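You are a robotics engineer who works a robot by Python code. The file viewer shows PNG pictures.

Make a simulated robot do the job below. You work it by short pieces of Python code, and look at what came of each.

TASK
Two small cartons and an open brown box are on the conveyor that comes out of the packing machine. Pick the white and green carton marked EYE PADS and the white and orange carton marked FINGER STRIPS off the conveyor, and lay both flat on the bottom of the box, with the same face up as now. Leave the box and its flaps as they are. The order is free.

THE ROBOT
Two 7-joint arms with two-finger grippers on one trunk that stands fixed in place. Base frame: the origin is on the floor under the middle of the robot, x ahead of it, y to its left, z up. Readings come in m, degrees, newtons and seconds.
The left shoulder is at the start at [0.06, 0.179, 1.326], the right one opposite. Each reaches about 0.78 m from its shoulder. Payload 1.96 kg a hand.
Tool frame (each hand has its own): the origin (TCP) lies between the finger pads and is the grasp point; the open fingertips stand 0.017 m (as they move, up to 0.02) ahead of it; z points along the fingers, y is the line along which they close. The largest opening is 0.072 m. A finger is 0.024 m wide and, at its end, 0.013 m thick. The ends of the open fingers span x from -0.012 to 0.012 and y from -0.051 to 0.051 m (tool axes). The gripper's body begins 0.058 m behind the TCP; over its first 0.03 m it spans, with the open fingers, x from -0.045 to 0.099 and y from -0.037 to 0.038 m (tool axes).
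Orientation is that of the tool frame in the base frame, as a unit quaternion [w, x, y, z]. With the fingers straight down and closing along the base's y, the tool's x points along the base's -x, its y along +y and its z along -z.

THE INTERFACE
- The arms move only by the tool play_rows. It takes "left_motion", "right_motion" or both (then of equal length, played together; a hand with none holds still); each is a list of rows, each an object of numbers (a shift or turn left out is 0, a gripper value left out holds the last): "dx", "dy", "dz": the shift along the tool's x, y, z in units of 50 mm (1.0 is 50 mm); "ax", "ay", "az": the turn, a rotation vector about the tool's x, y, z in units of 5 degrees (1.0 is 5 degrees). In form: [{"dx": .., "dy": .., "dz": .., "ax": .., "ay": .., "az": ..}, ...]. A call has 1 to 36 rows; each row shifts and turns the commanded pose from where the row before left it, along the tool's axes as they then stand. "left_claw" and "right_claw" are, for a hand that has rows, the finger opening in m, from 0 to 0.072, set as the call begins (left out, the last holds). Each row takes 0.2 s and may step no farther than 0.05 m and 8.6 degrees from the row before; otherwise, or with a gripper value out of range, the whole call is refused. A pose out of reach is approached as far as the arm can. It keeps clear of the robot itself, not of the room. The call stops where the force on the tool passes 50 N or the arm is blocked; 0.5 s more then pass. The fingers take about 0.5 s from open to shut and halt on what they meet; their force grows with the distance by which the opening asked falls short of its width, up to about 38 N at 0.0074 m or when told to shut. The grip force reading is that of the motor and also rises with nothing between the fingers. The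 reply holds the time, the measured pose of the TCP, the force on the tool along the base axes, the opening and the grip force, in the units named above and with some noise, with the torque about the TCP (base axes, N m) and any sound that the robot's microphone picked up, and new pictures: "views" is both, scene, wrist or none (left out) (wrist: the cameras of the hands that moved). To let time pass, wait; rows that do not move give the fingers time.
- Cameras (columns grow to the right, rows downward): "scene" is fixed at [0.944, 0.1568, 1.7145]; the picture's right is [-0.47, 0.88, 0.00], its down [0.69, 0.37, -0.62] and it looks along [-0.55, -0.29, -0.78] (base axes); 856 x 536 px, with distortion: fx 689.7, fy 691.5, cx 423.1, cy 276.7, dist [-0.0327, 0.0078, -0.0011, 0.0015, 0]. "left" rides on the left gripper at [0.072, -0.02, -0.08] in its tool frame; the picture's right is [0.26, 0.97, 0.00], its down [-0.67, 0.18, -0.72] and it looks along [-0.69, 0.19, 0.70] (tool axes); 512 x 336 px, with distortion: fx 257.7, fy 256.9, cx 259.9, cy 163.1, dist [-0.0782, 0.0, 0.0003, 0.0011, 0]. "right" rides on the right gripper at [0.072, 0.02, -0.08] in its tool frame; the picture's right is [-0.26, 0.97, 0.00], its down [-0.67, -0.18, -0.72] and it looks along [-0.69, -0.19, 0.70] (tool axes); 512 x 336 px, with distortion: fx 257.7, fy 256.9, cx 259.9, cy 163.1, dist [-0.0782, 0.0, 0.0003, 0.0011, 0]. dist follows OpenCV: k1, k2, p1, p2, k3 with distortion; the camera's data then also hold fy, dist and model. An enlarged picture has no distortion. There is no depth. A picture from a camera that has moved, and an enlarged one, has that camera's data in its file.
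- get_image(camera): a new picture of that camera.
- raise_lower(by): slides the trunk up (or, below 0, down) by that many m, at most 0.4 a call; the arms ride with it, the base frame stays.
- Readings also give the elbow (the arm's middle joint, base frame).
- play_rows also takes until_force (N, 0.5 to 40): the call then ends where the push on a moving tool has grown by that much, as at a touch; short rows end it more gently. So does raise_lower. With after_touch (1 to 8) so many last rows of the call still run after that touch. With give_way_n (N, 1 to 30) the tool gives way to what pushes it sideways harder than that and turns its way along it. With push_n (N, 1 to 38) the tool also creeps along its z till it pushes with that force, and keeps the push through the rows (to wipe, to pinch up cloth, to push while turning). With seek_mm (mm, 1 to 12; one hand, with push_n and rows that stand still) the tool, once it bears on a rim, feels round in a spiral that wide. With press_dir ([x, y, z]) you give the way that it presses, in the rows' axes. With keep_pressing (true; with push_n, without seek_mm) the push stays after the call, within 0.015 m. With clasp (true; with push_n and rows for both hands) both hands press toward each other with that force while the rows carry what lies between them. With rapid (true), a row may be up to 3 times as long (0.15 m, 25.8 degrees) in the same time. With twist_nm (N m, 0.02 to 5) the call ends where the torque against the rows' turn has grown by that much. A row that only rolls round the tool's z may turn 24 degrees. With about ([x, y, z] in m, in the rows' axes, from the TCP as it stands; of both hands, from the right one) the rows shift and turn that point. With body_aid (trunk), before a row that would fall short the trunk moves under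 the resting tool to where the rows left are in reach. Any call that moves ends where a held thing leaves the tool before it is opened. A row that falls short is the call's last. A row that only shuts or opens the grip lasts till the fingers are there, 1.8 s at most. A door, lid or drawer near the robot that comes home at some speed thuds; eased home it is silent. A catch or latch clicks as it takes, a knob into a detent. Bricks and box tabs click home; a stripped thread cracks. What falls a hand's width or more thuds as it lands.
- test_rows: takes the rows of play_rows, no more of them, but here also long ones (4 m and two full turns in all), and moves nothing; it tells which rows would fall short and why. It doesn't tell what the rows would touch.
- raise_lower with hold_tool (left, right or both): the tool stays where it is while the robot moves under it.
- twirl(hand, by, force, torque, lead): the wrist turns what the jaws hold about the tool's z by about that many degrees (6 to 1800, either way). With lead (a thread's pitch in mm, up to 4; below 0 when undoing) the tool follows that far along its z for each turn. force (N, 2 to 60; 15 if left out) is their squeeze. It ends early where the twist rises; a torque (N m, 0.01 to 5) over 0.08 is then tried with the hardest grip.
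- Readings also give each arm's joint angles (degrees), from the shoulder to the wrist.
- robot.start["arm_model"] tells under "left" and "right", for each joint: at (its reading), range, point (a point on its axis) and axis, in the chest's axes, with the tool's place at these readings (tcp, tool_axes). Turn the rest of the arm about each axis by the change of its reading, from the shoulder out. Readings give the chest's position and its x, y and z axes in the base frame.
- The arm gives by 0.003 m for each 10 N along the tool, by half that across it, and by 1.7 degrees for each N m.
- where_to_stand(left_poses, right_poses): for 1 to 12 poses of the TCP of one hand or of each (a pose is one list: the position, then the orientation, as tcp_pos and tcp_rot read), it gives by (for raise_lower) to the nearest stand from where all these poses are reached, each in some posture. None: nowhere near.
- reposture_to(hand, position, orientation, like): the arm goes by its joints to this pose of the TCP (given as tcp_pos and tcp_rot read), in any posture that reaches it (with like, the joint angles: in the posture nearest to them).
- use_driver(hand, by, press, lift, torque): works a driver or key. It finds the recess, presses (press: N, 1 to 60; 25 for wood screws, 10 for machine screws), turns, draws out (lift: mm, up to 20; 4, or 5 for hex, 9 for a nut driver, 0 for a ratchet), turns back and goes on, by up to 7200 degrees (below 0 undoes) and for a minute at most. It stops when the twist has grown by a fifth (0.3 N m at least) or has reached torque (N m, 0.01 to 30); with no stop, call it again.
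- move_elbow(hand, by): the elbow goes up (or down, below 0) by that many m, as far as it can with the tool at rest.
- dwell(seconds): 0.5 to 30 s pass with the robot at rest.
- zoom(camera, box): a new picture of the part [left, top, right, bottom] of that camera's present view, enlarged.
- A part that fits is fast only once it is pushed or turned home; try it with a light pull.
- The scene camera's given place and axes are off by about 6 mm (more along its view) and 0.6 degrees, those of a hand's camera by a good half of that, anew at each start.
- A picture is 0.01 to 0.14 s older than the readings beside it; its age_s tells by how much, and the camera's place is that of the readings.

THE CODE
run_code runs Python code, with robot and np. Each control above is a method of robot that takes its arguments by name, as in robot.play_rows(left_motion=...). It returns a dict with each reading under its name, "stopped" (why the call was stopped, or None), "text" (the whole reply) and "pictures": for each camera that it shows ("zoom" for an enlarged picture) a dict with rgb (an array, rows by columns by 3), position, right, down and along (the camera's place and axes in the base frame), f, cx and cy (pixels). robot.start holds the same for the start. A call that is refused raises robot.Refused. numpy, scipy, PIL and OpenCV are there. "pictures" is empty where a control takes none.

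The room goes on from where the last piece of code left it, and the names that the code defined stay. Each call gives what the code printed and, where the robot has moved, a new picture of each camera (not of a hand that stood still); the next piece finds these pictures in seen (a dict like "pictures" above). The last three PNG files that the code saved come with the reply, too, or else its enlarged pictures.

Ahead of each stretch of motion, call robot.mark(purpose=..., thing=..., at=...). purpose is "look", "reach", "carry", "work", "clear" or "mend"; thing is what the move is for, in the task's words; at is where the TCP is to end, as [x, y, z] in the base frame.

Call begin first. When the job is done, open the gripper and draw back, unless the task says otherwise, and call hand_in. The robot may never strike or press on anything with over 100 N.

Request:
begin()

```text
The code runs in /workdir/runs/start0.
time_s: 0.0
left_tcp_pos: [0.3769, 0.1411, 1.2415]
left_tcp_rot: [0.0, 0.0, 1.0, 0.0]
left_wrist_force: [-0.6, 0.3, 0.1]
left_torque: [-0.02, -0.03, -0.04]
left_gripper_width: 0.0721
left_finger_force: 0.2
left_joint angles: [-4.4, 3.0, 2.5, 124.6, -0.2, 52.4, 7.0]
left_elbow: [0.1067, 0.1712, 1.5917]
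right_tcp_pos: [0.3917, -0.2253, 1.2514]
right_tcp_rot: [0.0, 0.0, 1.0, 0.0]
right_wrist_force: [0.3, -0.6, -0.4]
right_torque: [-0.01, 0.01, 0.02]
right_gripper_width: 0.0721
right_finger_force: 0.0
right_joint angles: [9.6, 4.7, 1.9, 120.3, -0.2, 55.0, -7.6]
right_elbow: [0.117, -0.1883, 1.5912]
trunk travel left (down, up): [-0.871, 0.119]
chest position: [0.0012, -0.0, 1.3253]
chest axes: [[1.0, 0.0, -0.0012], [0.0, 1.0, 0.0002], [0.0012, -0.0002, 1.0]]
at 0 s; pictures: scene, right, left
```

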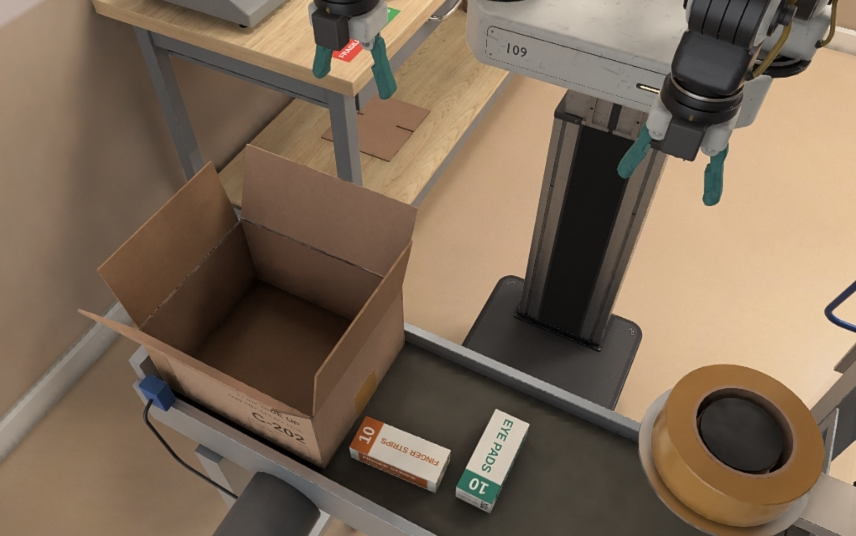

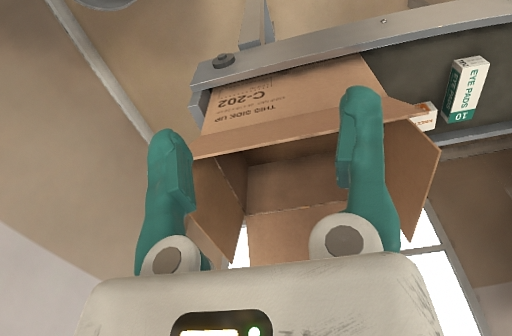

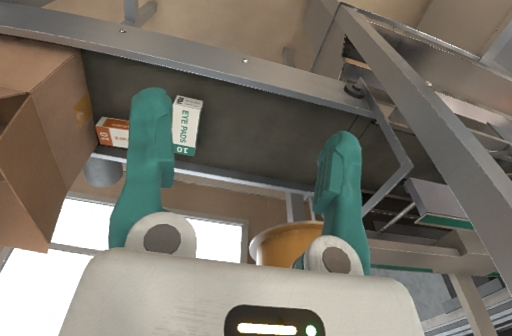

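```python
import numpy as np, cv2
from PIL import Image
S=robot.start
print(S.keys())
for k,p in S['pictures'].items():
    print(k,{a:(b if a!='rgb' else b.shape) for a,b in p.items()})
print(S['arm_model'])
z1=robot.zoom(camera='scene',box=[330,380,560,530])
z2=robot.zoom(camera='scene',box=[60,120,460,490])
for z in (z1,z2):
    p=z['pictures']['zoom']; print({a:(b if a!='rgb' else b.shape) for a,b in p.items()})
```

```text
dict_keys(['stopped', 'text', 'time_s', 'left_tcp_pos', 'left_tcp_rot', 'left_wrist_force', 'left_torque', 'left_gripper_width', 'left_finger_force', 'left_joint angles', 'left_elbow', 'right_tcp_pos', 'right_tcp_rot', 'right_wrist_force', 'right_torque', 'right_gripper_width', 'right_finger_force', 'right_joint angles', 'right_elbow', 'trunk travel left (down, up)', 'chest position', 'chest axes', 'pictures', 'arm_model'])
scene {'position': array([0.944 , 0.1568, 1.7145]), 'right': array([-0.469 ,  0.8832,  0.    ]), 'down': array([ 0.6923,  0.3676, -0.621 ]), 'along': array([-0.5484, -0.2912, -0.7838]), 'f': 689.7, 'cx': 423.1, 'cy': 276.7, 'fy': 691.5, 'dist': array([-0.0327,  0.0078, -0.0011,  0.0015,  0.    ]), 'model': 'radial', 'age_s': 0.027, 'rgb': (536, 856, 3)}
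right {'position': array([ 0.3197, -0.2045,  1.3308]), 'right': array([0.2612, 0.9653, 0.    ]), 'down': array([ 0.6741, -0.1824,  0.7158]), 'along': array([ 0.6909, -0.187 , -0.6984]), 'f': 257.7, 'cx': 259.9, 'cy': 163.1, 'fy': 256.9, 'dist': array([-0.0782,  0.    ,  0.0003,  0.0011,  0.    ]), 'model': 'radial', 'age_s': 0.04, 'rgb': (336, 512, 3)}
left {'position': array([0.3048, 0.1236, 1.3211]), 'right': array([-2.623e-01,  9.650e-01, -6.000e-04]), 'down': array([0.6742, 0.1837, 0.7154]), 'along': array([ 0.6904,  0.1872, -0.6988]), 'f': 257.7, 'cx': 259.9, 'cy': 163.1, 'fy': 256.9, 'dist': array([-0.0782,  0.    ,  0.0003,  0.0011,  0.    ]), 'model': 'radial', 'age_s': 0.04, 'rgb': (336, 512, 3)}
{'left': {'at': [-4.36, 2.98, 2.5, 124.56, -0.16, 52.41, 6.95], 'range': [[-129.0, 129.0], [-18.0, 155.0], [-147.0, 147.0], [2.0, 147.0], [-164.0, 164.0], [-115.0, 55.0], [-172.0, 172.0]], 'point': [[0.0585, 0.1788, -0.0996], [0.0584, 0.1788, 0.0004], [0.0625, 0.1785, 0.0813], [0.1063, 0.1737, 0.2683], [0.2061, 0.1616, 0.2347], [0.3738, 0.1411, 0.1052], [0.374, 0.1411, 0.0352]], 'axis': [[-0.0012, 0.0002, 1.0], [0.076, 0.9971, -0.0001], [-0.0506, 0.0038, -0.9987], [0.1194, 0.9928, -0.0023], [-0.7879, 0.0961, 0.6083], [0.1211, 0.9926, -0.0001], [-0.0021, 0.0003, 1.0]], 'slides': [False, False, False, False, False, False, False], 'tcp': [0.3742, 0.1411, -0.0828], 'tool_axes': [[-1.0, 0.0, -0.0021], [0.0, 1.0, -0.0003], [0.0021, -0.0003, -1.0]]}, 'right': {'at': [9.59, 4.66, 1.9, 120.29, -0.23, 55.0, -7.57], 'range': [[-129.0, 129.0], [-18.0, 155.0], [-147.0, 147.0], [2.0, 147.0], [-164.0, 164.0], [-115.0, 55.0], [-172.0, 172.0]], 'point': [[0.0585, -0.1783, -0.0995], [0.0584, -0.1783, 0.0005], [0.0647, -0.1794, 0.0812], [0.1138, -0.1865, 0.2668], [0.2148, -0.2001, 0.2379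], [0.388, -0.2231, 0.1161], [0.3881, -0.2232, 0.0461]], 'axis': [[0.0012, -0.0002, -1.0], [0.1666, 0.986, 0.0], [0.0789, -0.0133, 0.9968], [0.1339, 0.991, 0.0027], [0.8132, -0.1083, -0.5718], [0.1317, 0.9913, -0.0006], [0.0022, -0.0009, -1.0]], 'slides': [False, False, False, False, False, False, False], 'tcp': [0.3884, -0.2233, -0.0719], 'tool_axes': [[-1.0, -0.0001, -0.0022], [-0.0001, 1.0, -0.0009], [0.0022, -0.0009, -1.0]]}}
{'position': array([0.944 , 0.1568, 1.7145]), 'right': array([-0.469 ,  0.8832,  0.    ]), 'down': array([ 0.6923,  0.3676, -0.621 ]), 'along': array([-0.5484, -0.2912, -0.7838]), 'f': 2448.9, 'cx': 350.3, 'cy': -366.3, 'age_s': 0.027, 'rgb': (537, 856, 3)}
{'position': array([0.944 , 0.1568, 1.7145]), 'right': array([-0.469 ,  0.8832,  0.    ]), 'down': array([ 0.6923,  0.3676, -0.621 ]), 'along': array([-0.5484, -0.2912, -0.7838]), 'f': 990.1, 'cx': 646.7, 'cy': 226.4, 'age_s': 0.027, 'rgb': (537, 856, 3)}
at 0 s; pictures: 002_zoom.png, 003_zoom.png
```

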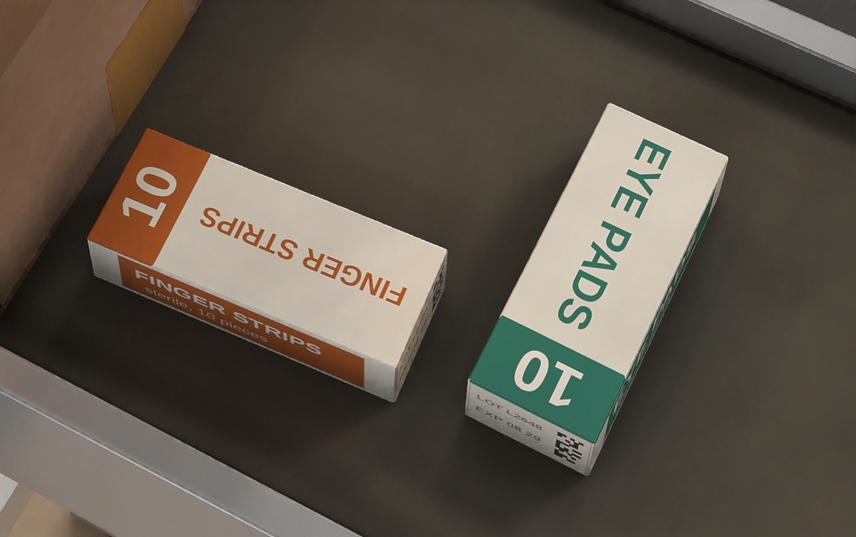

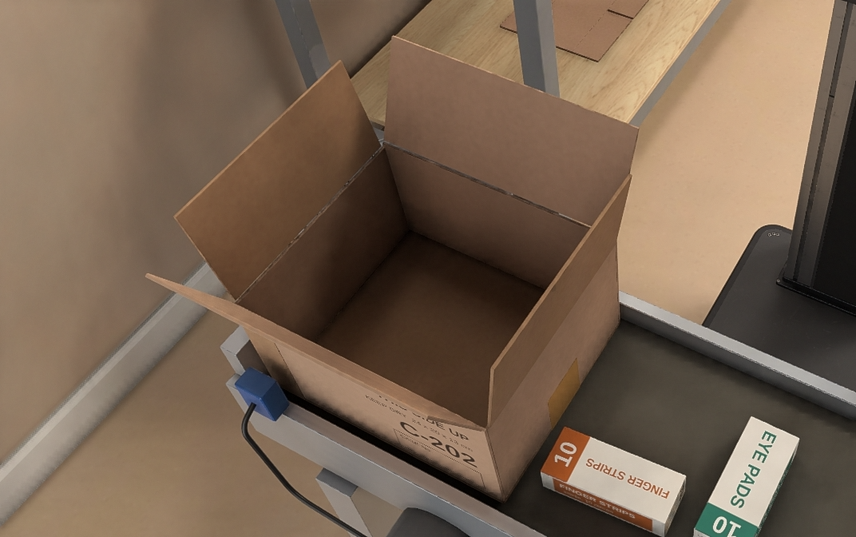

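```python
Z={}
Z['s1']=z1['pictures']['zoom']; Z['s2']=z2['pictures']['zoom']
Z['l1']=robot.zoom(camera='left',box=[70,75,230,180])['pictures']['zoom']
Z['r1']=robot.zoom(camera='right',box=[380,40,512,150])['pictures']['zoom']
Z['r2']=robot.zoom(camera='right',box=[160,40,460,280])['pictures']['zoom']
```

```text
at 0 s; pictures: 004_zoom.png, 005_zoom.png, 006_zoom.png
```

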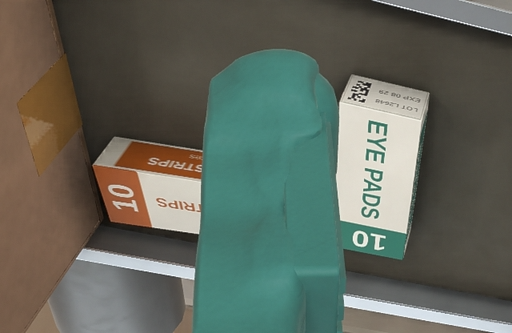

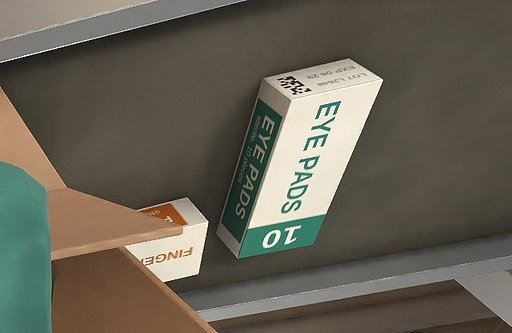

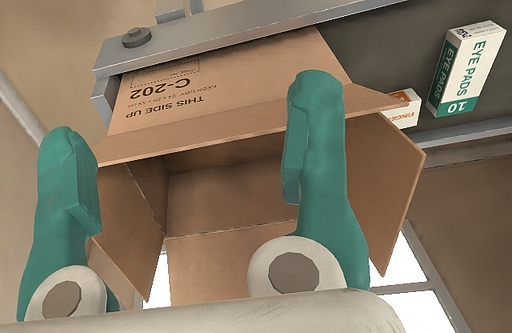

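```python
def ray(p,uv):
    if 'dist' in p and p.get('dist') is not None:
        K=np.array([[p['f'],0,p['cx']],[0,p.get('fy',p['f']),p['cy']],[0,0,1]])
        x,y=cv2.undistortPoints(np.array([[uv]],float),K,np.array(p['dist']))[0,0]
    else:
        x=(uv[0]-p['cx'])/p['f']; y=(uv[1]-p['cy'])/p['f']
    d=np.array(p['right'])*x+np.array(p['down'])*y+np.array(p['along'])
    return np.array(p['position']),d/np.linalg.norm(d)
def tri(*obs):
    A=np.zeros((3,3));b=np.zeros(3);rs=[]
    for p,uv in obs:
        o,d=ray(p,uv);M=np.eye(3)-np.outer(d,d);A+=M;b+=M@o;rs.append((o,M))
    X=np.linalg.solve(A,b)
    return X,[round(float(np.linalg.norm(M@(X-o))),4) for o,M in rs]
def onz(p,uv,z):
    o,d=ray(p,uv);return o+d*(z-o[2])/d[2]
def proj(p,X):
    X=np.atleast_2d(X)-p['position']
    c=np.stack([X@p['right'],X@p['down'],X@p['along']],1)
    K=np.array([[p['f'],0,p['cx']],[0,p.get('fy',p['f']),p['cy']],[0,0,1]])
    d=np.array(p['dist']) if 'dist' in p else np.zeros(5)
    return cv2.projectPoints(c,np.zeros(3),np.zeros(3),K,d)[0][:,0]
np.set_printoptions(precision=4,suppress=True)
s1,s2,l1,r1,r2=[Z[k] for k in('s1','s2','l1','r1','r2')]
print('A',tri((s1,(609,103)),(r1,(292,99)),(l1,(340,101))))
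print('B',tri((s1,(728,157)),(r1,(383,80)),(l1,(423,121))))
print('C',tri((s1,(596,443)),(r1,(313,245)),(l1,(403,260))))
print('D',tri((s1,(468,380)),(r1,(238,258))))
print("A'",tri((r1,(262,79)),(l1,(351,74))))
print("B'",tri((r1,(349,58)),(l1,(430,92))))
print("A lr",tri((r1,(292,99)),(l1,(340,101))))
print("B lr",tri((r1,(383,80)),(l1,(423,121))))
print("D'",tri((s1,(466,414)),(r1,(217,233))))
print('F1',tri((s1,(147,128)),(l1,(93,165))))
print('F2',tri((s1,(88,238)),(l1,(110,222))))
print('F3',tri((s1,(447,250)),(r1,(208,222))))
print('F4',tri((s1,(396,369)),(r1,(199,273))))
print('flap near +y',tri((s2,(638,127)),(r2,(410,100))))
print('flap +y near',tri((s2,(630,175)),(r2,(426,153))))
print('flap +y far',tri((s2,(493,367)),(r2,(383,277))))
print('flap -y far',tri((s2,(175,216)),(r2,(147,302))))
print('rim -y far',tri((s2,(237,303)),(r2,(165,237))))
print('bottom near +y',tri((s2,(620,320)),(r2,(317,26))))
Z['s3']=robot.zoom(camera='scene',box=[180,370,380,490])['pictures']['zoom']
Z['r3']=robot.zoom(camera='right',box=[195,65,315,145])['pictures']['zoom']
Z['l2']=robot.zoom(camera='left',box=[0,20,200,270])['pictures']['zoom']
```

```text
A (array([0.5579, 0.0509, 0.9689]), [0.0017, 0.0023, 0.0023])
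B (array([0.5584, 0.0942, 0.9696]), [0.0013, 0.0018, 0.0018])
C (array([0.667 , 0.094 , 0.9704]), [0.002, 0.0016, 0.0031])
D (array([0.6675, 0.0526, 0.9683]), [0.0008, 0.0008])
A' (array([0.5546, 0.0491, 0.9463]), [0.0004, 0.0004])
B' (array([0.5545, 0.0922, 0.9463]), [0.0005, 0.0005])
A lr (array([0.554 , 0.0496, 0.9738]), [0.0004, 0.0004])
B lr (array([0.5553, 0.0928, 0.9734]), [0.0004, 0.0004])
D' (array([0.6675, 0.0531, 0.9401]), [0.0008, 0.0008])
F1 (array([ 0.6394, -0.0844,  0.9676]), [0.0026, 0.0026])
F2 (array([ 0.6825, -0.0814,  0.9688]), [0.0033, 0.0033])
F3 (array([0.6319, 0.0272, 0.9682]), [0.0006, 0.0006])
F4 (array([0.6748, 0.031 , 0.9678]), [0.0008, 0.0008])
flap near +y (array([ 0.4685, -0.1013,  1.1568]), [0.0018, 0.0018])
flap +y near (array([ 0.5173, -0.0822,  1.1592]), [0.0015, 0.0015])
flap +y far (array([ 0.7047, -0.0823,  1.1612]), [0.0005, 0.0005])
flap -y far (array([ 0.706 , -0.3566,  1.158 ]), [0.0006, 0.0006])
rim -y far (array([ 0.7085, -0.3368,  1.0635]), [0.0016, 0.0016])
bottom near +y (array([ 0.5123, -0.0981,  0.943 ]), [0.002, 0.002])
at 0 s; pictures: 007_zoom.png, 008_zoom.png, 009_zoom.png
```

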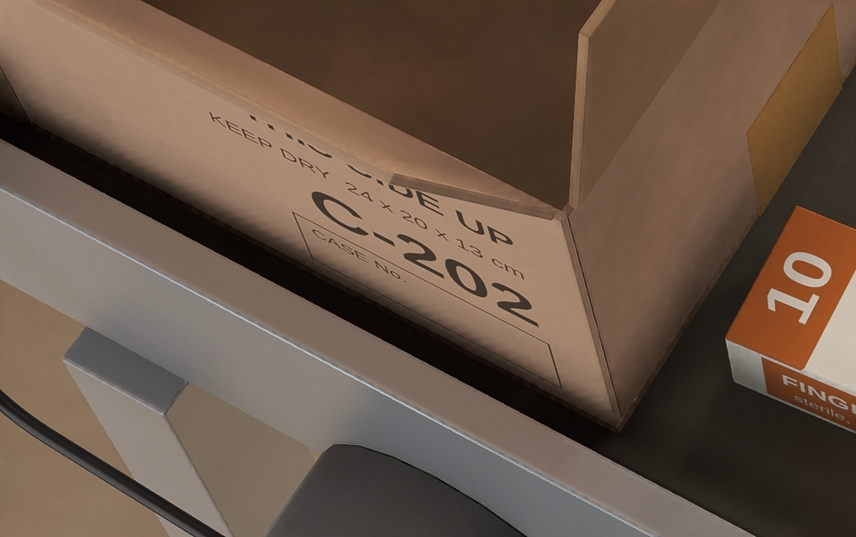

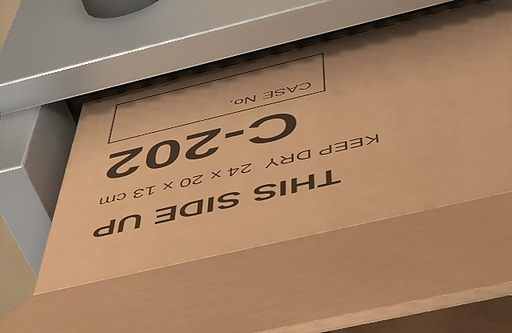

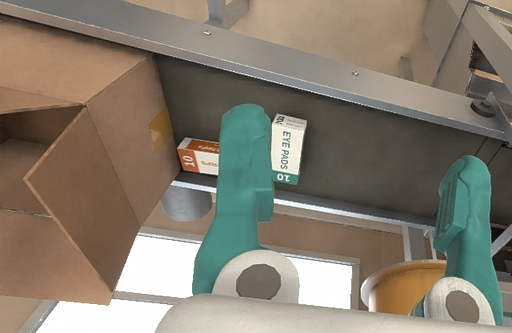

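```python
Z['s4']=robot.zoom(camera='scene',box=[590,0,856,215])['pictures']['zoom']
s4=Z['s4']
from scipy.spatial.transform import Rotation as Rot
AM=S['arm_model']
def fk(hand,q,chest=(0.0012,0,1.3253)):
    m=AM[hand];R=np.eye(3);t=np.zeros(3);pts=[];axs=[]
    for i in range(7):
        p=np.array(m['point'][i]);a=np.array(m['axis'][i]);a=a/np.linalg.norm(a)
        pts.append(R@p+t);axs.append(R@a)
        Ri=Rot.from_rotvec(a*np.radians(q[i]-m['at'][i])).as_matrix()
        t=R@(p-Ri@p)+t;R=R@Ri
    c=np.array(chest)
    return R@np.array(m['tcp'])+t+c,R@np.array(m['tool_axes']).T,np.array(pts)+c,np.array(axs)
T,R,P,A=fk('left',S['left_joint angles'])
im=s4['rgb'].copy()
for X in list(P)+[T]:
    u=proj(s4,X)[0]; cv2.circle(im,tuple(int(v) for v in u),4,(255,0,0),-1)
    d=(X-s4['position'])@s4['along']
    cv2.circle(im,tuple(int(v) for v in u),int(0.04*s4['f']/d),(255,255,0),1)
Image.fromarray(im).save('a.png')
sc=S['pictures']['scene']
for n,uv,z in [('far+y bottom',(503,503),0.941),('near+y bottom',(620,320),0.941),('near-y bottom in',(411,231),0.945),('rim far+y',(487,429),1.066),('rim near-y',(384,143),1.066),('rim far -y',(237,303),1.066),('near flap -y',(393,37),1.157),('-y flap near',(340,61),1.158),('far flap -y',(147,275),1.15),('far flap +y',(428,417),1.15)]:
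    print(n,onz(s2,uv,z))
print('tape',tri((sc,(740,425)),(S['pictures']['left'],(312,275))))
print(robot.where_to_stand(right_poses=[[0.612,0.073,0.96,0,0,1,0]])['text'])
print(robot.where_to_stand(right_poses=[[0.60,-0.22,0.96,0,0,1,0]])['text'])
print(robot.where_to_stand(left_poses=[[0.612,0.073,0.96,0,0,1,0]])['text'])
```

```text
far+y bottom [ 0.7122 -0.0991  0.941 ]
near+y bottom [ 0.5122 -0.1005  0.941 ]
near-y bottom in [ 0.5199 -0.332   0.945 ]
rim far+y [ 0.7083 -0.0984  1.066 ]
rim near-y [ 0.5164 -0.3366  1.066 ]
rim far -y [ 0.7095 -0.333   1.066 ]
near flap -y [ 0.474 -0.336  1.157]
-y flap near [ 0.5195 -0.3556  1.158 ]
far flap -y [ 0.7515 -0.3416  1.15  ]
far flap +y [ 0.7493 -0.1029  1.15  ]
tape (array([0.5986, 0.2685, 1.2008]), [0.0017, 0.0017])
by: None
by: -0.2
by: None
at 0 s; pictures: scene, a.png
```

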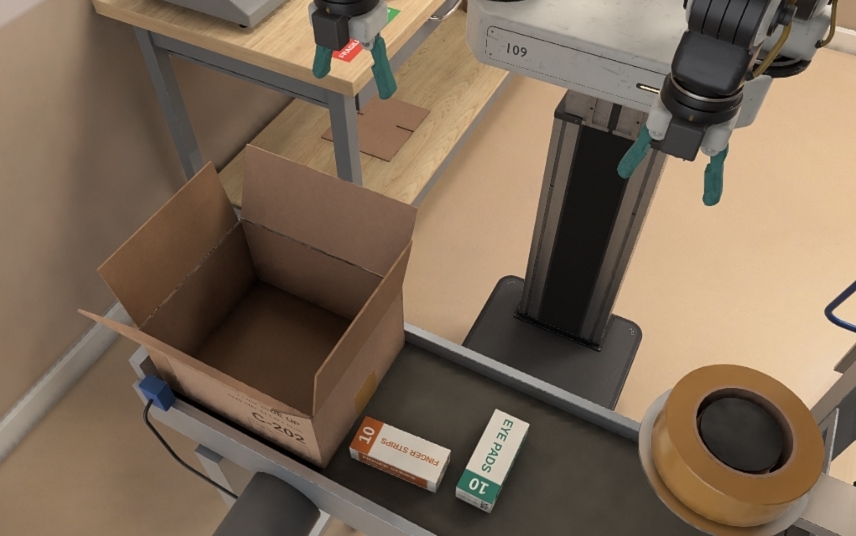

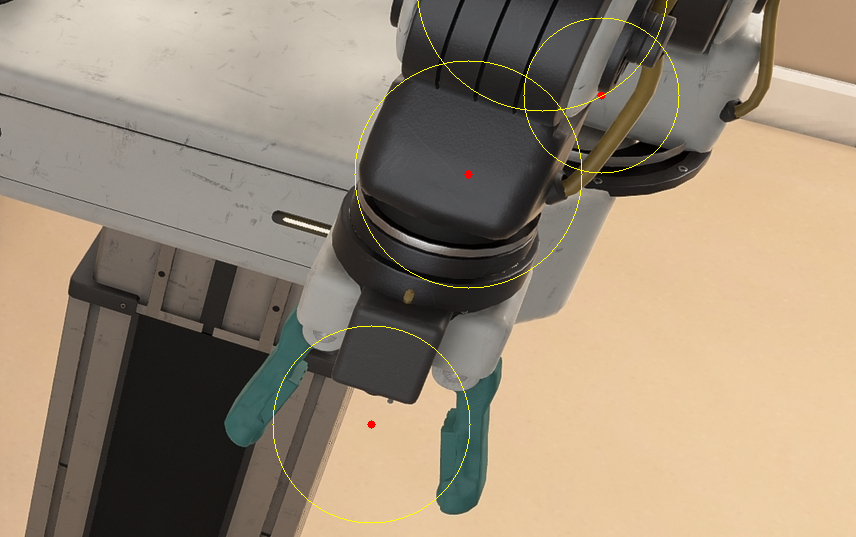

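```python
from scipy.optimize import least_squares
from scipy.interpolate import PchipInterpolator
from scipy.spatial.transform import RotationSpline, Slerp
def xz(p,uv):
    o,d=ray(p,uv);return o[[0,2]],d[[0,2]]
def isect(a,b):
    t=np.linalg.solve(np.stack([a[1],-b[1]],1),b[0]-a[0]);return a[0]+a[1]*t[0]
Z['s5']=robot.zoom(camera='scene',box=[440,330,560,410])['pictures']['zoom']
Z['l3']=robot.zoom(camera='left',box=[170,30,270,95])['pictures']['zoom']
R0=np.diag([-1.,1,-1])
def Rb(ax,deg): return Rot.from_euler(ax,deg,degrees=True).as_matrix()
def q2R(q): return Rot.from_quat([q[1],q[2],q[3],q[0]]).as_matrix()
def R2q(R):
    q=Rot.from_matrix(R).as_quat();return [q[3],q[0],q[1],q[2]]
lo,hi=np.array(AM['right']['range']).T
def ik(p,R,cz,q0,w=2e-4):
    q0=np.clip(q0,lo+.01,hi-.01)
    def f(q):
        T,Rr,P,A=fk('right',q,(0.0012,0,cz))
        return np.r_[T-p,0.2*Rot.from_matrix(Rr@R.T).as_rotvec(),w*0.02*q[2]]
    r=least_squares(f,q0,bounds=(lo,hi));return r.x,np.linalg.norm(r.fun[:6])
def rows_from(poses,p,R):
    out=[]
    for p2,R2 in poses:
        d=R.T@(p2-p)/0.05;a=np.degrees(Rot.from_matrix(R.T@R2).as_rotvec())/5
        out.append(dict(zip(('dx','dy','dz','ax','ay','az'),map(float,np.r_[d,a]))));p,R=p2,R2
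    return out
q0=np.array([-20,70,0,50,0,45,20.])
p0=np.array(S['right_tcp_pos'])
for lam in(10,12,15,18):
  for cz in (1.325,1.26):
    R=Rb('y',-lam)@R0
    print('EP',lam,cz,*ik(np.array([0.607,0.073,0.963]),R,cz,q0))
  print(robot.test_rows(right_motion=rows_from([(np.array([0.56,0.06,1.2]),Rb('y',-22)@R0),(np.array([0.607,0.073,0.963]),R)],p0,R0))['text'])
for lam in(13,15,17,20):
  for cz in (1.325,1.27,1.24):
    R=Rb('z',3.8)@Rb('y',-lam)@Rb('x',-5)@Rb('z',-90)@R0
    print('FS',lam,cz,*ik(np.array([0.653,-0.017,0.969]),R,cz,q0+[0,0,0,0,0,0,80]))
```

```text
EP 10 1.325 [-26.7886  99.6707  -5.3859  14.7093   0.7915  55.      27.7178] 0.009612478668267003
EP 10 1.26 [-27.3577  84.7303  -4.5883  30.8673   0.0521  55.      27.2601] 0.002489779880543938
right hand would fall short: row 2 (row 2: joint 6 at its end (1 is at the shoulder); short by 0.019 m and 1.0 degrees; the last pose is in reach with the trunk moved by -0.05 m; with body_aid the robot looks for a place from which the rows are in reach)
EP 12 1.325 [-30.1436 101.4023 -30.0589  13.6228  26.8005  54.9998  25.3864] 0.005672003766671263
EP 12 1.26 [-26.3176  83.3805   0.0013  33.5471  -6.6213  52.5372  29.861 ] 8.2411682005056e-09
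right hand would fall short: row 2 (row 2: joint 6 at its end (1 is at the shoulder); short by 0.008 m and 0.0 degrees; the last pose is in reach with the trunk moved by -0.05 m; with body_aid the robot looks for a place from which the rows are in reach)
EP 15 1.325 [-26.7589  99.5719   0.0005  15.7194  -8.4975  51.6282  31.2735] 8.398212307737934e-09
EP 15 1.26 [-26.7536  79.7035   0.      41.1137  -9.2402  46.1675  32.3986] 5.191789088899463e-11
every row is in reach
EP 18 1.325 [-27.2019  91.5537   0.0002  31.6202 -12.2661  41.4301  35.3173] 1.5989862204090555e-09
EP 18 1.26 [-27.1965  77.0672   0.0003  46.8419 -12.4457  40.7111  35.5513] 4.880247825782464e-09
every row is in reach
FS 13 1.325 [-23.3629 102.4773 -49.2061  13.5878  44.4751  54.91   102.7335] 0.012314201417511933
FS 13 1.27 [-19.5595  89.0256  -8.4879  24.141    0.0815  55.     106.9603] 0.003764656525292141
FS 13 1.24 [-20.0418  82.6095  -8.438   30.7291   0.0463  55.     106.5053] 0.002809756958615197
FS 15 1.325 [-22.3418 101.5958 -36.9285  13.5942  30.4527  52.7023 104.8395] 0.008175806077141301
FS 15 1.27 [-17.7935  88.1753  -0.      25.7312 -10.5292  53.241  110.0101] 3.400286585492731e-11
FS 15 1.24 [-17.7918  81.1344  -0.0003  33.422  -10.6188  52.6017 110.1578] 4.3188595519802245e-09
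FS 17 1.325 [-21.3724 101.1201 -26.7839  13.6023  18.4589  50.8474 107.0182] 0.00409175611096721
FS 17 1.27 [-17.9477  84.2609  -0.      33.5738 -12.14    47.5557 111.9536] 1.0423616603856239e-10
FS 17 1.24 [-17.9459  78.3319  -0.      39.1393 -12.0704  47.9108 111.8488] 6.838596432630747e-10
FS 20 1.325 [-18.1861  95.1567  -0.0012  24.0162 -14.1593  43.5487 114.0727] 6.78456387123766e-09
FS 20 1.27 [-18.1823  80.6024  -0.0001  41.2953 -14.9139  40.9105 115.0872] 1.1429773284938028e-09
FS 20 1.24 [-18.1806  75.2352  -0.0006  45.737  -14.6446  41.8051 114.7276] 7.919050481034434e-09
at 0 s; pictures: scene, 015_zoom.png, 016_zoom.png
```

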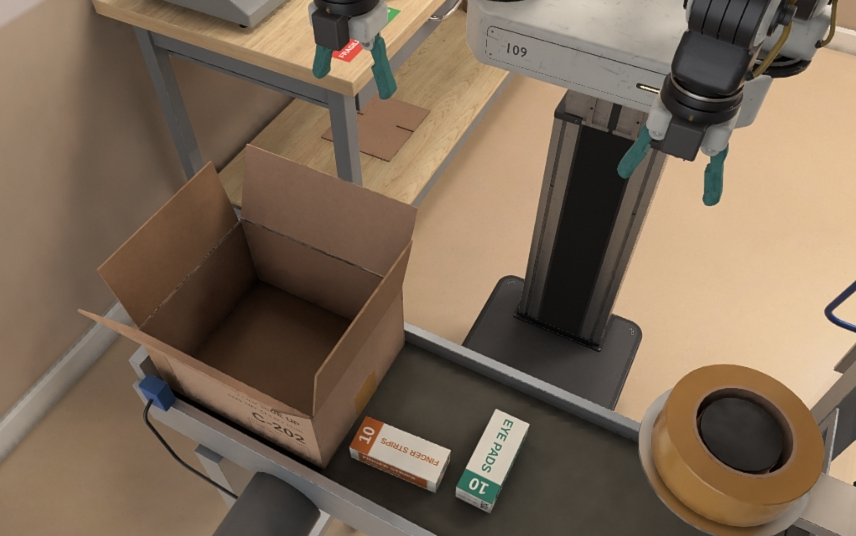

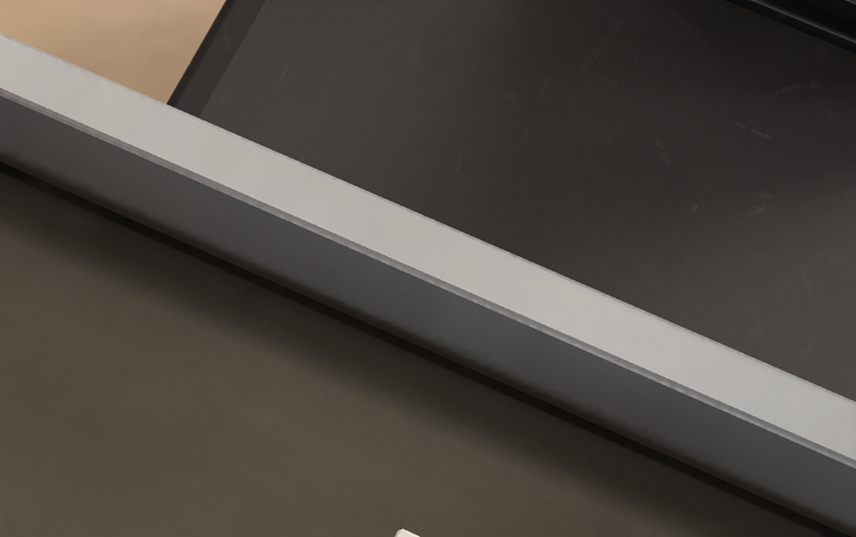

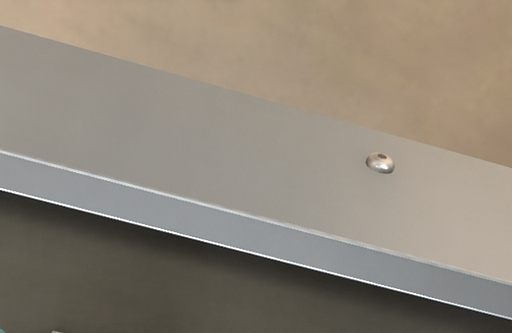

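```python
print('rail inner',isect(xz(Z['s5'],(428,274)),xz(Z['l3'],(256,254))),'outer',isect(xz(Z['s5'],(428,215)),xz(Z['l3'],(256,218))))
def path(wps,v=0.03,w=5.5,n=None):
    ps=np.array([a for a,b in wps]);Rs=Rot.from_matrix([b for a,b in wps])
    seg=[max(np.linalg.norm(ps[i+1]-ps[i])/v,np.degrees((Rs[i].inv()*Rs[i+1]).magnitude())/w,1e-3) for i in range(len(ps)-1)]
    t=np.r_[0,np.cumsum(seg)];n=n or min(36,int(np.ceil(t[-1]))+3)
    sp=np.minimum(1,np.minimum(np.arange(n)+.7,n-np.arange(n)-.4)/3.2);s=np.cumsum(sp)/sp.sum()*t[-1]
    fp=PchipInterpolator(t,ps);fr=PchipInterpolator(t,(Rs*Rs[0].inv()).as_rotvec())
    return [(fp(x),(Rot.from_rotvec(fr(x))*Rs[0]).as_matrix()) for x in s]
def quad(a,b,c,d,n=25,m=14):
    a,b,c,d=map(np.array,(a,b,c,d))
    return np.array([(a*(1-u)+b*u)*(1-v)+(d*(1-u)+c*u)*v for u in np.linspace(0,1,n) for v in np.linspace(0,1,m)])
def mkbox(x0=.515,x1=.708,y0=-.334,y1=-.101,zb=.945,zr=1.068):
    return dict(near=quad((x0,y0,zb),(x0,y1,zb),(x0,y1,zr),(x0,y0,zr)),far=quad((x1,y0,zb),(x1,y1,zb),(x1,y1,zr),(x1,y0,zr)),
     py=quad((x0,y1,zb),(x1,y1,zb),(x1,y1,zr),(x0,y1,zr)),my=quad((x0,y0,zb),(x1,y0,zb),(x1,y0,zr),(x0,y0,zr)),
     fnear=quad((x0,y0,zr),(x0,y1,zr),(x0-.044,y1,1.158),(x0-.044,y0,1.158)),ffar=quad((x1,y0,zr),(x1,y1,zr),(x1+.044,y1,1.158),(x1+.044,y0,1.158)),
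     fpy=quad((x0,y1,zr),(x1,y1,zr),(x1,y1+.019,1.162),(x0,y1+.019,1.162)),fmy=quad((x0,y0,zr),(x1,y0,zr),(x1,y0-.02,1.162),(x0,y0-.02,1.162)))
BOX=mkbox()
def dseg(X,a,b):
    t=np.clip((X-a)@(b-a)/((b-a)@(b-a)),0,1);return np.linalg.norm(X-a-t[:,None]*(b-a),axis=1)
def dbox(X,p,R,l,h):
    L=(X-p)@R;l=np.array(l);h=np.array(h);d=np.maximum(l-L,L-h)
    return np.linalg.norm(np.maximum(d,0),axis=1)+np.minimum(d.max(1),0)
def clear(p,R,q,cz,op=0.072,held=None):
    T,_,P,A=fk('right',q,(0.0012,0,cz));out={}
    for k,X in BOX.items():
        c={'foreaxis':dseg(X,P[5],P[5]-A[4]*.3).min(),'wristaxis':dseg(X,p-R[:,2]*.1,p-R[:,2]*.188).min(),
           'body':dbox(X,p,R,(-.045,-.038,-.1),(.099,.038,-.058)).min(),'fing':dbox(X,p,R,(-.012,-op/2-.017,-.058),(.012,op/2+.017,.02)).min()}
        if held is not None: c['held']=dbox(X,p+R@held[0],R@held[1],(-.056,-.0215,-.014),(.056,.0215,.014)).min()
        for a,b in c.items():
            if a not in out or b<out[a][0]: out[a]=(b,k)
    return ' '.join(f'{a}:{b*1000:.0f}({k})' for a,(b,k) in out.items())
def check(poses,q,cz,every=2,**kw):
    for i,(p,R) in enumerate(poses):
        q,e=ik(p,R,cz,q)
        if i%every==0 or i==len(poses)-1: print(i,p,np.round(q).astype(int),'err%.4f'%e,clear(p,R,q,cz,**kw))
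    return q
R_EP=Rb('y',-13)@R0
g_EP=np.array([0.610,0.072,0.964])
pre=g_EP-R_EP[:,2]*0.075
top=pre+[0,0,0.06]
PA=path([(p0,R0),(np.array([0.50,-0.09,1.24]),Rb('y',-10)@R0),(np.array([0.572,0.035,1.195]),Rb('y',-15)@R0),(top,R_EP)])
check(PA,np.array(S['right_joint angles']),1.3253)
print(robot.test_rows(right_motion=rows_from(PA,p0,R0))['text'])
held=(R_EP.T@(np.array([.612,.072,.956])-g_EP),R_EP.T)
for cz in(1.265,1.3253):
  for x in(.565,.575,.585):
    R=Rb('z',-90)@R_EP;p=np.array([x,-.245,.968]);q,e=ik(p,R,cz,q0+[0,0,0,0,0,0,60]);print(cz,x,np.round(q),e,clear(p,R,q,cz,0.058,held))
```

```text
rail inner [0.5029 0.9578] outer [0.4911 0.9578]
0 [ 0.3961 -0.2206  1.2514] [  7   6   0 119   0  55  -7] err0.0000 foreaxis:292(fnear) wristaxis:208(fnear) body:155(fnear) fing:97(fnear)
2 [ 0.4228 -0.1906  1.2504] [  2   9   0 116   0  52  -2] err0.0000 foreaxis:286(fnear) wristaxis:200(fnear) body:153(fnear) fing:81(fnear)
4 [ 0.4592 -0.1463  1.2469] [ -5  14   0 109  -1  50   5] err0.0000 foreaxis:278(fnear) wristaxis:190(fnear) body:148(fnear) fing:70(fnear)
6 [ 0.4925 -0.101   1.2415] [-11  21   0 102  -2  48  12] err0.0000 foreaxis:269(fnear) wristaxis:182(fnear) body:137(fnear) fing:62(fpy)
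8 [ 0.5239 -0.0515  1.2327] [-17  28   0  93  -5  48  19] err0.0000 foreaxis:258(fpy) wristaxis:172(fpy) body:121(fnear) fing:49(fpy)
10 [0.5532 0.0008 1.2158] [-22  37   0  82  -7  48  26] err0.0000 foreaxis:250(fpy) wristaxis:172(fpy) body:110(fpy) fing:43(fpy)
12 [0.5738 0.0382 1.1916] [-25  47   0  71  -8  49  30] err0.0000 foreaxis:243(fpy) wristaxis:174(fpy) body:109(fpy) fing:68(fpy)
14 [0.5872 0.0615 1.145 ] [-27  57   0  61  -8  49  31] err0.0000 foreaxis:219(fpy) wristaxis:164(fpy) body:108(fpy) fing:91(fpy)
16 [0.5926 0.0711 1.1033] [-27  65   0  54  -8  49  31] err0.0000 foreaxis:197(fpy) wristaxis:158(fpy) body:115(fpy) fing:100(fpy)
17 [0.5931 0.072  1.0971] [-27  66   0  53  -8  49  31] err0.0000 foreaxis:194(fpy) wristaxis:157(fpy) body:116(fpy) fing:101(fpy)
every row is in reach
1.265 0.565 [  3.  65.  -0.  70. -18.  46. 100.] 1.3815762218945373e-09 foreaxis:61(fnear) wristaxis:50(near) body:12(near) fing:4(near) held:28(near)
1.265 0.575 [  3.  67.  -0.  65. -18.  48.  99.] 1.6716976714752267e-09 foreaxis:66(fnear) wristaxis:60(near) body:22(near) fing:14(near) held:31(my)
1.265 0.585 [  3.  70.  -0.  61. -17.  50.  98.] 7.932114392202186e-09 foreaxis:69(fnear) wristaxis:70(near) body:25(py) fing:24(near) held:31(my)
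1.3253 0.565 [  3.  76.  -0.  62. -19.  43. 101.] 1.184616430249487e-09 foreaxis:65(fnear) wristaxis:50(near) body:12(near) fing:4(near) held:28(near)
1.3253 0.575 [  3.  78.  -0.  58. -18.  46. 100.] 1.0735275780985993e-08 foreaxis:69(fnear) wristaxis:60(near) body:22(near) fing:14(near) held:31(my)
1.3253 0.585 [  3.  80.  -0.  52. -18.  48.  99.] 9.233845885638774e-09 foreaxis:72(fnear) wristaxis:70(near) body:25(py) fing:24(near) held:31(my)
at 0 s; pictures: scene
```

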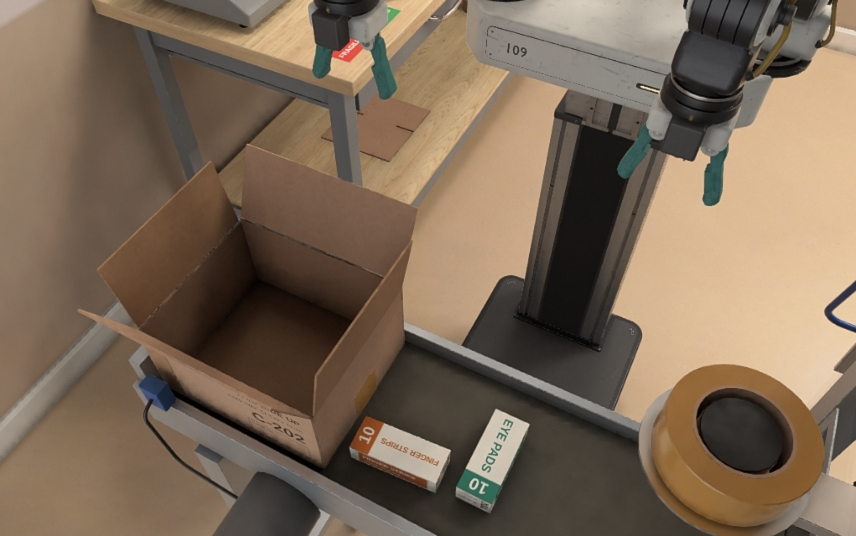

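```python
robot.mark(purpose='reach',thing='white and green carton marked EYE PADS',at=list(map(float,g_EP)))
a1=robot.play_rows(right_motion=rows_from(PA,p0,R0),right_claw=0.062,views='both')
print(a1['text'])
if not a1['stopped']:
    a2=robot.raise_lower(by=-0.06);print(a2['text'])
Image.fromarray(a1['pictures']['right']['rgb']).save('a.png')
```

```text
time_s: 5.0
left_tcp_pos: [0.3784, 0.1414, 1.2418]
left_tcp_rot: [-0.001, 0.0, 1.0, 0.0]
left_wrist_force: [0.6, -0.4, -0.3]
left_torque: [-0.01, -0.01, -0.01]
left_gripper_width: 0.0721
left_finger_force: 0.0
left_joint angles: [-4.4, 2.7, 2.5, 124.7, -0.2, 52.5, 6.9]
left_elbow: [0.1072, 0.1723, 1.5923]
right_tcp_pos: [0.5922, 0.0744, 1.0989]
right_tcp_rot: [0.114, -0.001, 0.994, -0.001]
right_wrist_force: [-1.3, 0.2, -0.3]
right_torque: [0.0, -0.01, 0.01]
right_gripper_width: 0.0621
right_finger_force: 0.1
right_joint angles: [-24.8, 65.1, 5.3, 54.8, -14.1, 49.3, 34.8]
right_elbow: [0.2964, -0.0666, 1.4086]
right joints allow a turn about the tool's z of: [160.0, -220.0]
trunk travel left (down, up): [-0.871, 0.119]
chest position: [0.0034, 0.0013, 1.3259]
chest axes: [[1.0, 0.0, -0.002], [0.0, 1.0, -0.0006], [0.002, 0.0006, 1.0]]
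time_s: 6.3
left_tcp_pos: [0.3769, 0.1404, 1.1812]
left_tcp_rot: [0.0, 0.0, 1.0, 0.0]
left_wrist_force: [-0.3, 0.8, 0.9]
left_torque: [0.02, 0.0, -0.01]
left_gripper_width: 0.0721
left_finger_force: 0.1
left_joint angles: [-4.8, 2.8, 2.2, 124.7, -0.2, 52.4, 7.0]
left_elbow: [0.1073, 0.1744, 1.5362]
right_tcp_pos: [0.5931, 0.0731, 1.0387]
right_tcp_rot: [0.114, -0.001, 0.994, -0.001]
right_wrist_force: [0.9, -0.6, -0.3]
right_torque: [-0.01, 0.02, 0.03]
right_gripper_width: 0.0621
right_finger_force: 0.1
right_joint angles: [-24.5, 65.2, 5.8, 54.6, -14.7, 49.5, 34.9]
right_elbow: [0.2946, -0.0686, 1.3489]
trunk travel left (down, up): [-0.811, 0.179]
chest position: [0.002, 0.0008, 1.2657]
chest axes: [[1.0, 0.0, -0.0017], [0.0, 1.0, -0.0006], [0.0017, 0.0006, 1.0]]
at 6 s; pictures: scene, right, left, a.png
```

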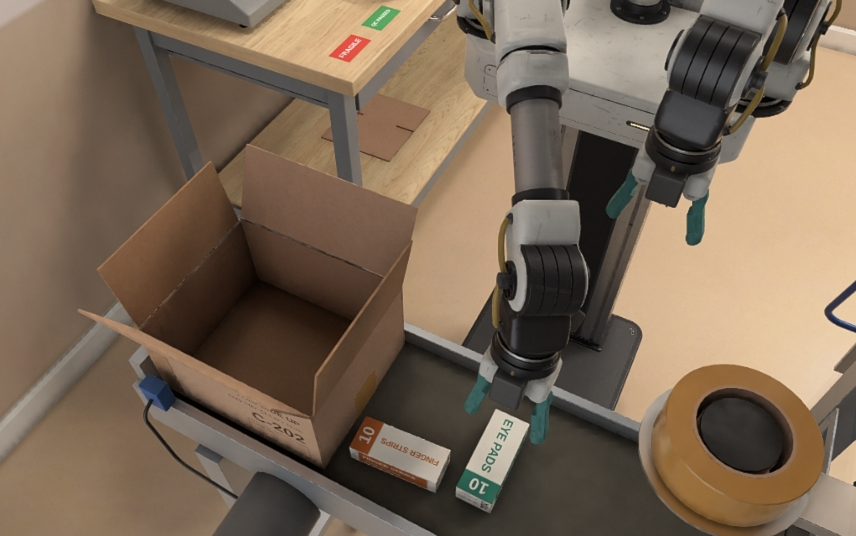

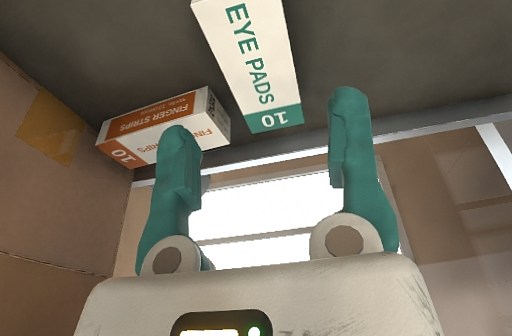

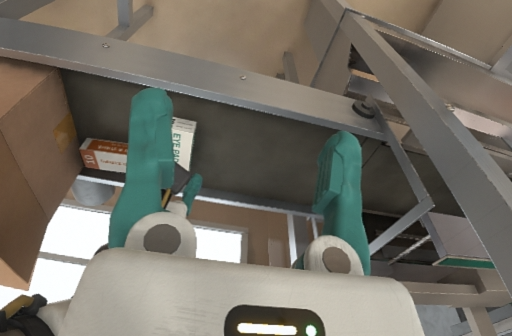

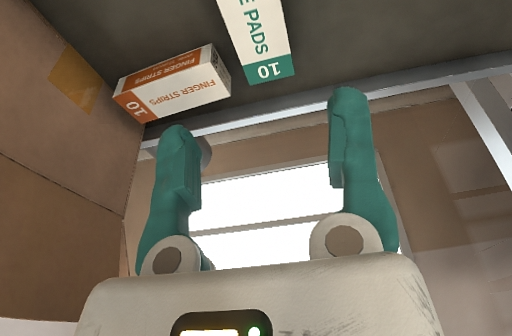

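```python
Z['ra']=a1['pictures']['right'];Z['rb']=seen['right'];Z['sb']=seen['scene']
Z['r4']=robot.zoom(camera='right',box=[85,70,245,180])['pictures']['zoom']
Z['r5']=robot.zoom(camera='right',box=[170,0,380,140])['pictures']['zoom']
Z['s6']=robot.zoom(camera='scene',box=[400,170,660,460])['pictures']['zoom']
```

```text
at 6 s; pictures: 027_zoom.png, 028_zoom.png, 029_zoom.png
```

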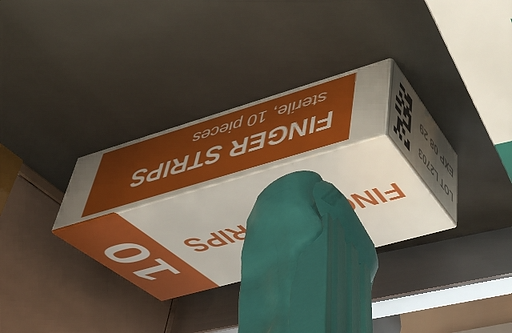

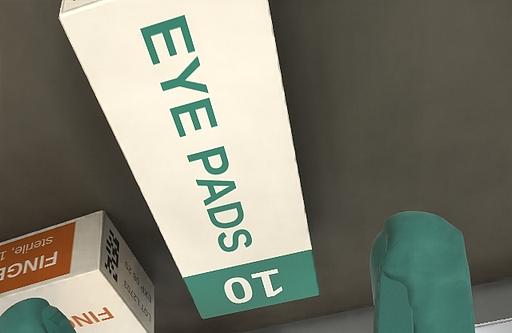

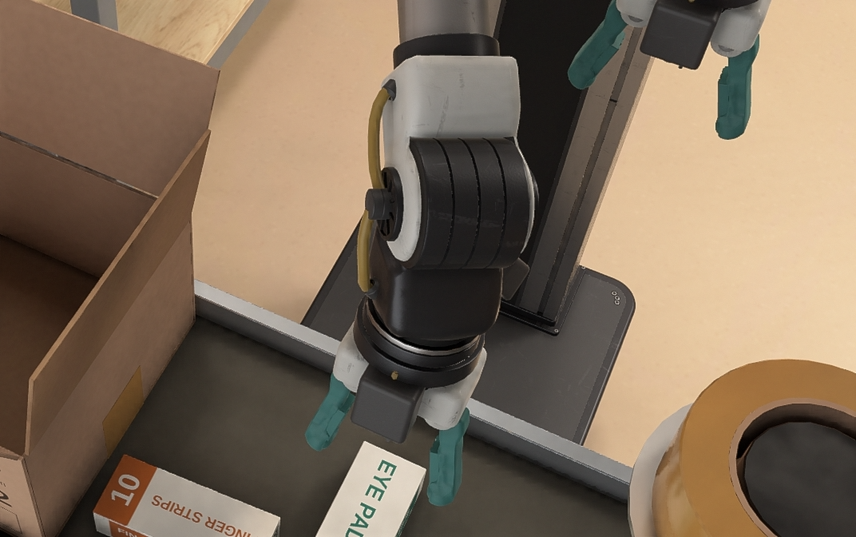

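```python
# corners: (carton, sx, sy, top); EP: x long. FS: y long
OB=[('s1','E',-1,-1,1,(609,103)),('s1','E',-1,1,1,(728,157)),('s1','E',1,1,1,(596,443)),('s1','E',1,-1,1,(468,380)),('s1','E',1,1,0,(588,475)),('s1','E',1,-1,0,(466,414)),
('r1','E',-1,-1,1,(292,99)),('r1','E',-1,1,1,(383,80)),('r1','E',1,1,1,(313,245)),('r1','E',1,-1,1,(238,258)),('r1','E',-1,-1,0,(262,79)),('r1','E',-1,1,0,(349,58)),('r1','E',1,-1,0,(217,233)),
('l1','E',-1,-1,1,(340,101)),('l1','E',-1,1,1,(423,121)),('l1','E',1,1,1,(403,260)),('l1','E',-1,-1,0,(351,74)),('l1','E',-1,1,0,(430,92)),
('r5','E',-1,-1,1,(59,17)),('r5','E',1,-1,1,(202,319)),('r5','E',1,1,1,(319,294)),('ra','E',1,-1,1,(249,85)),('ra','E',1,1,1,(294.5,75.5)),
('s1','F',-1,-1,1,(147,128)),('s1','F',1,-1,1,(88,238)),('s1','F',-1,1,1,(447,250)),('s1','F',1,1,1,(396,369)),('s1','F',1,1,0,(395,403)),('s1','F',1,-1,0,(94,275)),
('l1','F',-1,-1,1,(93,165)),('l1','F',1,-1,1,(110,222)),('l1','F',-1,-1,0,(113,137)),('r1','F',-1,1,1,(208,222)),('r1','F',1,1,1,(199,273)),('r1','F',-1,1,0,(187,197)),
('r4','F',-1,-1,1,(52,231)),('r4','F',-1,-1,0,(79,158)),('r4','F',-1,1,0,(391,58)),('r4','F',-1,1,1,(387,134)),('r4','F',1,1,1,(457,226)),('r4','F',1,1,0,(457,153)),('r4','F',1,-1,1,(162,301)),
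('ra','F',-1,-1,1,(112.5,97)),('ra','F',1,-1,1,(141,124)),('ra','F',1,1,1,(231,95.5)),('ra','F',-1,1,0,(212,43))]
def corr(p,e):
    C=np.stack([p['right'],p['down'],p['along']],1);C2=C@Rot.from_rotvec(e[3:6]).as_matrix()
    q=dict(p);q['position']=p['position']+C@e[:3];q['right'],q['down'],q['along']=C2.T;return q
views=['r1','l1','ra','rb'];vk={'r4':'rb','r5':'rb'}
def corner(x,c,sx,sy,t):
    o=x[1:7] if c=='E' else x[7:13]
    return np.r_[o[:2],x[0]]+Rb('z',o[2])@np.array([sx*o[3]/2,sy*o[4]/2,t*o[5]])
def res(x):
    E={'s':x[13:19],'r':x[19:25],'l':x[25:31]};V=x[31:].reshape(-1,6);r=[]
    for k,c,sx,sy,t,uv in OB:
        e=E[k[0]].copy();kk=vk.get(k,k)
        if kk in views:e+=V[views.index(kk)]
        r+=list((proj(corr(Z[k],e),corner(x,c,sx,sy,t))[0]-uv)/1.2)
    r+=list(E['s']/[.004,.004,.006,.007,.007,.007])+list(E['r']/([.002]*3+[.004]*3))+list(E['l']/([.002]*3+[.004]*3))+list((V/([.0006]*3+[.0015]*3)).ravel())
    return np.array(r)
x0=np.r_[.942,.612,.073,0,.112,.043,.028,.657,-.027,3.8,.043,.112,.028,np.zeros(18+24)]
sol=least_squares(res,x0,x_scale='jac');X=sol.x;sd=np.sqrt(np.diag(np.linalg.inv(sol.jac.T@sol.jac)))
print(X[:13],sd[:13],X[13:31].reshape(3,6),np.abs(sol.fun).max(),sep='\n')
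ES,ER,EL=X[13:31].reshape(3,6)
s6=corr(Z['s6'],ES);im=s6['rgb'].copy()
T,R,P,A=fk('right',a2['right_joint angles'],a2['chest position']);print(T,a2['right_tcp_pos'])
for Xp in [P[5],P[6],P[5]-A[4]*.06,P[5]-A[4]*.12,T]:
    u=proj(s6,Xp)[0]; cv2.circle(im,tuple(int(v) for v in u),3,(255,0,0),-1)
    d=(Xp-s6['position'])@s6['along']
    cv2.circle(im,tuple(int(v) for v in u),int(0.04*s6['f']/d),(255,255,0),1)
pc=np.array(a2['right_tcp_pos']);Rc=q2R(a2['right_tcp_rot'])
for y in(-.031,.031,-.046,.046):
    for xx in(-.012,.012):
        u=proj(s6,pc+Rc@[xx,y,.017])[0]; cv2.circle(im,tuple(int(v) for v in u),2,(255,0,255),-1)
Image.fromarray(im).save('a.png')
```

```text
[ 0.939   0.6124  0.0721 -0.1205  0.1091  0.0435  0.0285  0.6563 -0.0278
  3.8926  0.0432  0.1095  0.0284]
[0.0021 0.0017 0.0016 0.172  0.0005 0.0003 0.0004 0.0018 0.0018 0.1904
 0.0003 0.0006 0.0003]
[[-0.0019 -0.0005 -0.0022  0.002   0.0029  0.007 ]
 [ 0.0004  0.0009 -0.0007 -0.0008 -0.0049 -0.0029]
 [-0.     -0.0008  0.0014  0.0018  0.0047 -0.0012]]
1.5216256359802098
[0.5903 0.074  1.0411] [0.5931, 0.0731, 1.0387]
at 6 s; pictures: a.png
```

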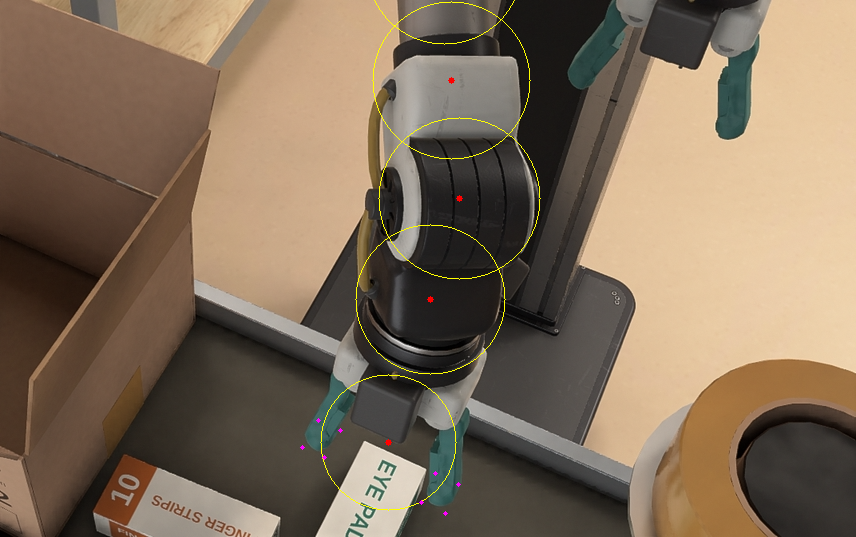

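```python
def cur(a): return np.array(a['right_tcp_pos']),q2R(a['right_tcp_rot'])
def show(a):
    print('stopped',a['stopped'],*[f"{k}={a[k]}" for k in('time_s','right_tcp_pos','right_tcp_rot','right_wrist_force','right_torque','right_gripper_width','right_finger_force','right_joint angles','chest position')],sep='\n  ')
g_EP=np.array([0.611,0.072,0.9645])
pc,_=cur(a2)
rows=rows_from(path([(pc,R_EP),(g_EP,R_EP)],v=.02),pc,R_EP)
t=robot.test_rows(right_motion=rows)['text'];print(t)
if 'every row' in t:
    a3=robot.play_rows(right_motion=rows);show(a3)
    if not a3['stopped'] and np.linalg.norm(a3['right_wrist_force'])<4:
        a4=robot.play_rows(right_motion=[{'dz':0}],right_claw=0.036);show(a4)
```

```text
every row is in reach
stopped
  None
  time_s=8.2
  right_tcp_pos=[0.6079, 0.0731, 0.9648]
  right_tcp_rot=[0.114, -0.001, 0.994, -0.001]
  right_wrist_force=[0.6, -0.1, 0.0]
  right_torque=[0.01, 0.02, 0.01]
  right_gripper_width=0.0621
  right_finger_force=0.1
  right_joint angles=[-24.6, 82.3, 5.5, 36.4, -14.4, 50.3, 33.0]
  chest position=[0.0025, 0.0008, 1.2657]
stopped
  None
  time_s=9.3
  right_tcp_pos=[0.6081, 0.0734, 0.9651]
  right_tcp_rot=[0.111, 0.0, 0.994, -0.002]
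  right_wrist_force=[0.6, 0.3, 0.1]
  right_torque=[-0.02, -0.03, 0.0]
  right_gripper_width=0.0429
  right_finger_force=29.6
  right_joint angles=[-24.6, 82.6, 5.6, 35.6, -14.4, 50.9, 32.8]
  chest position=[0.0025, 0.0008, 1.2657]
at 9 s; pictures: scene, right
```

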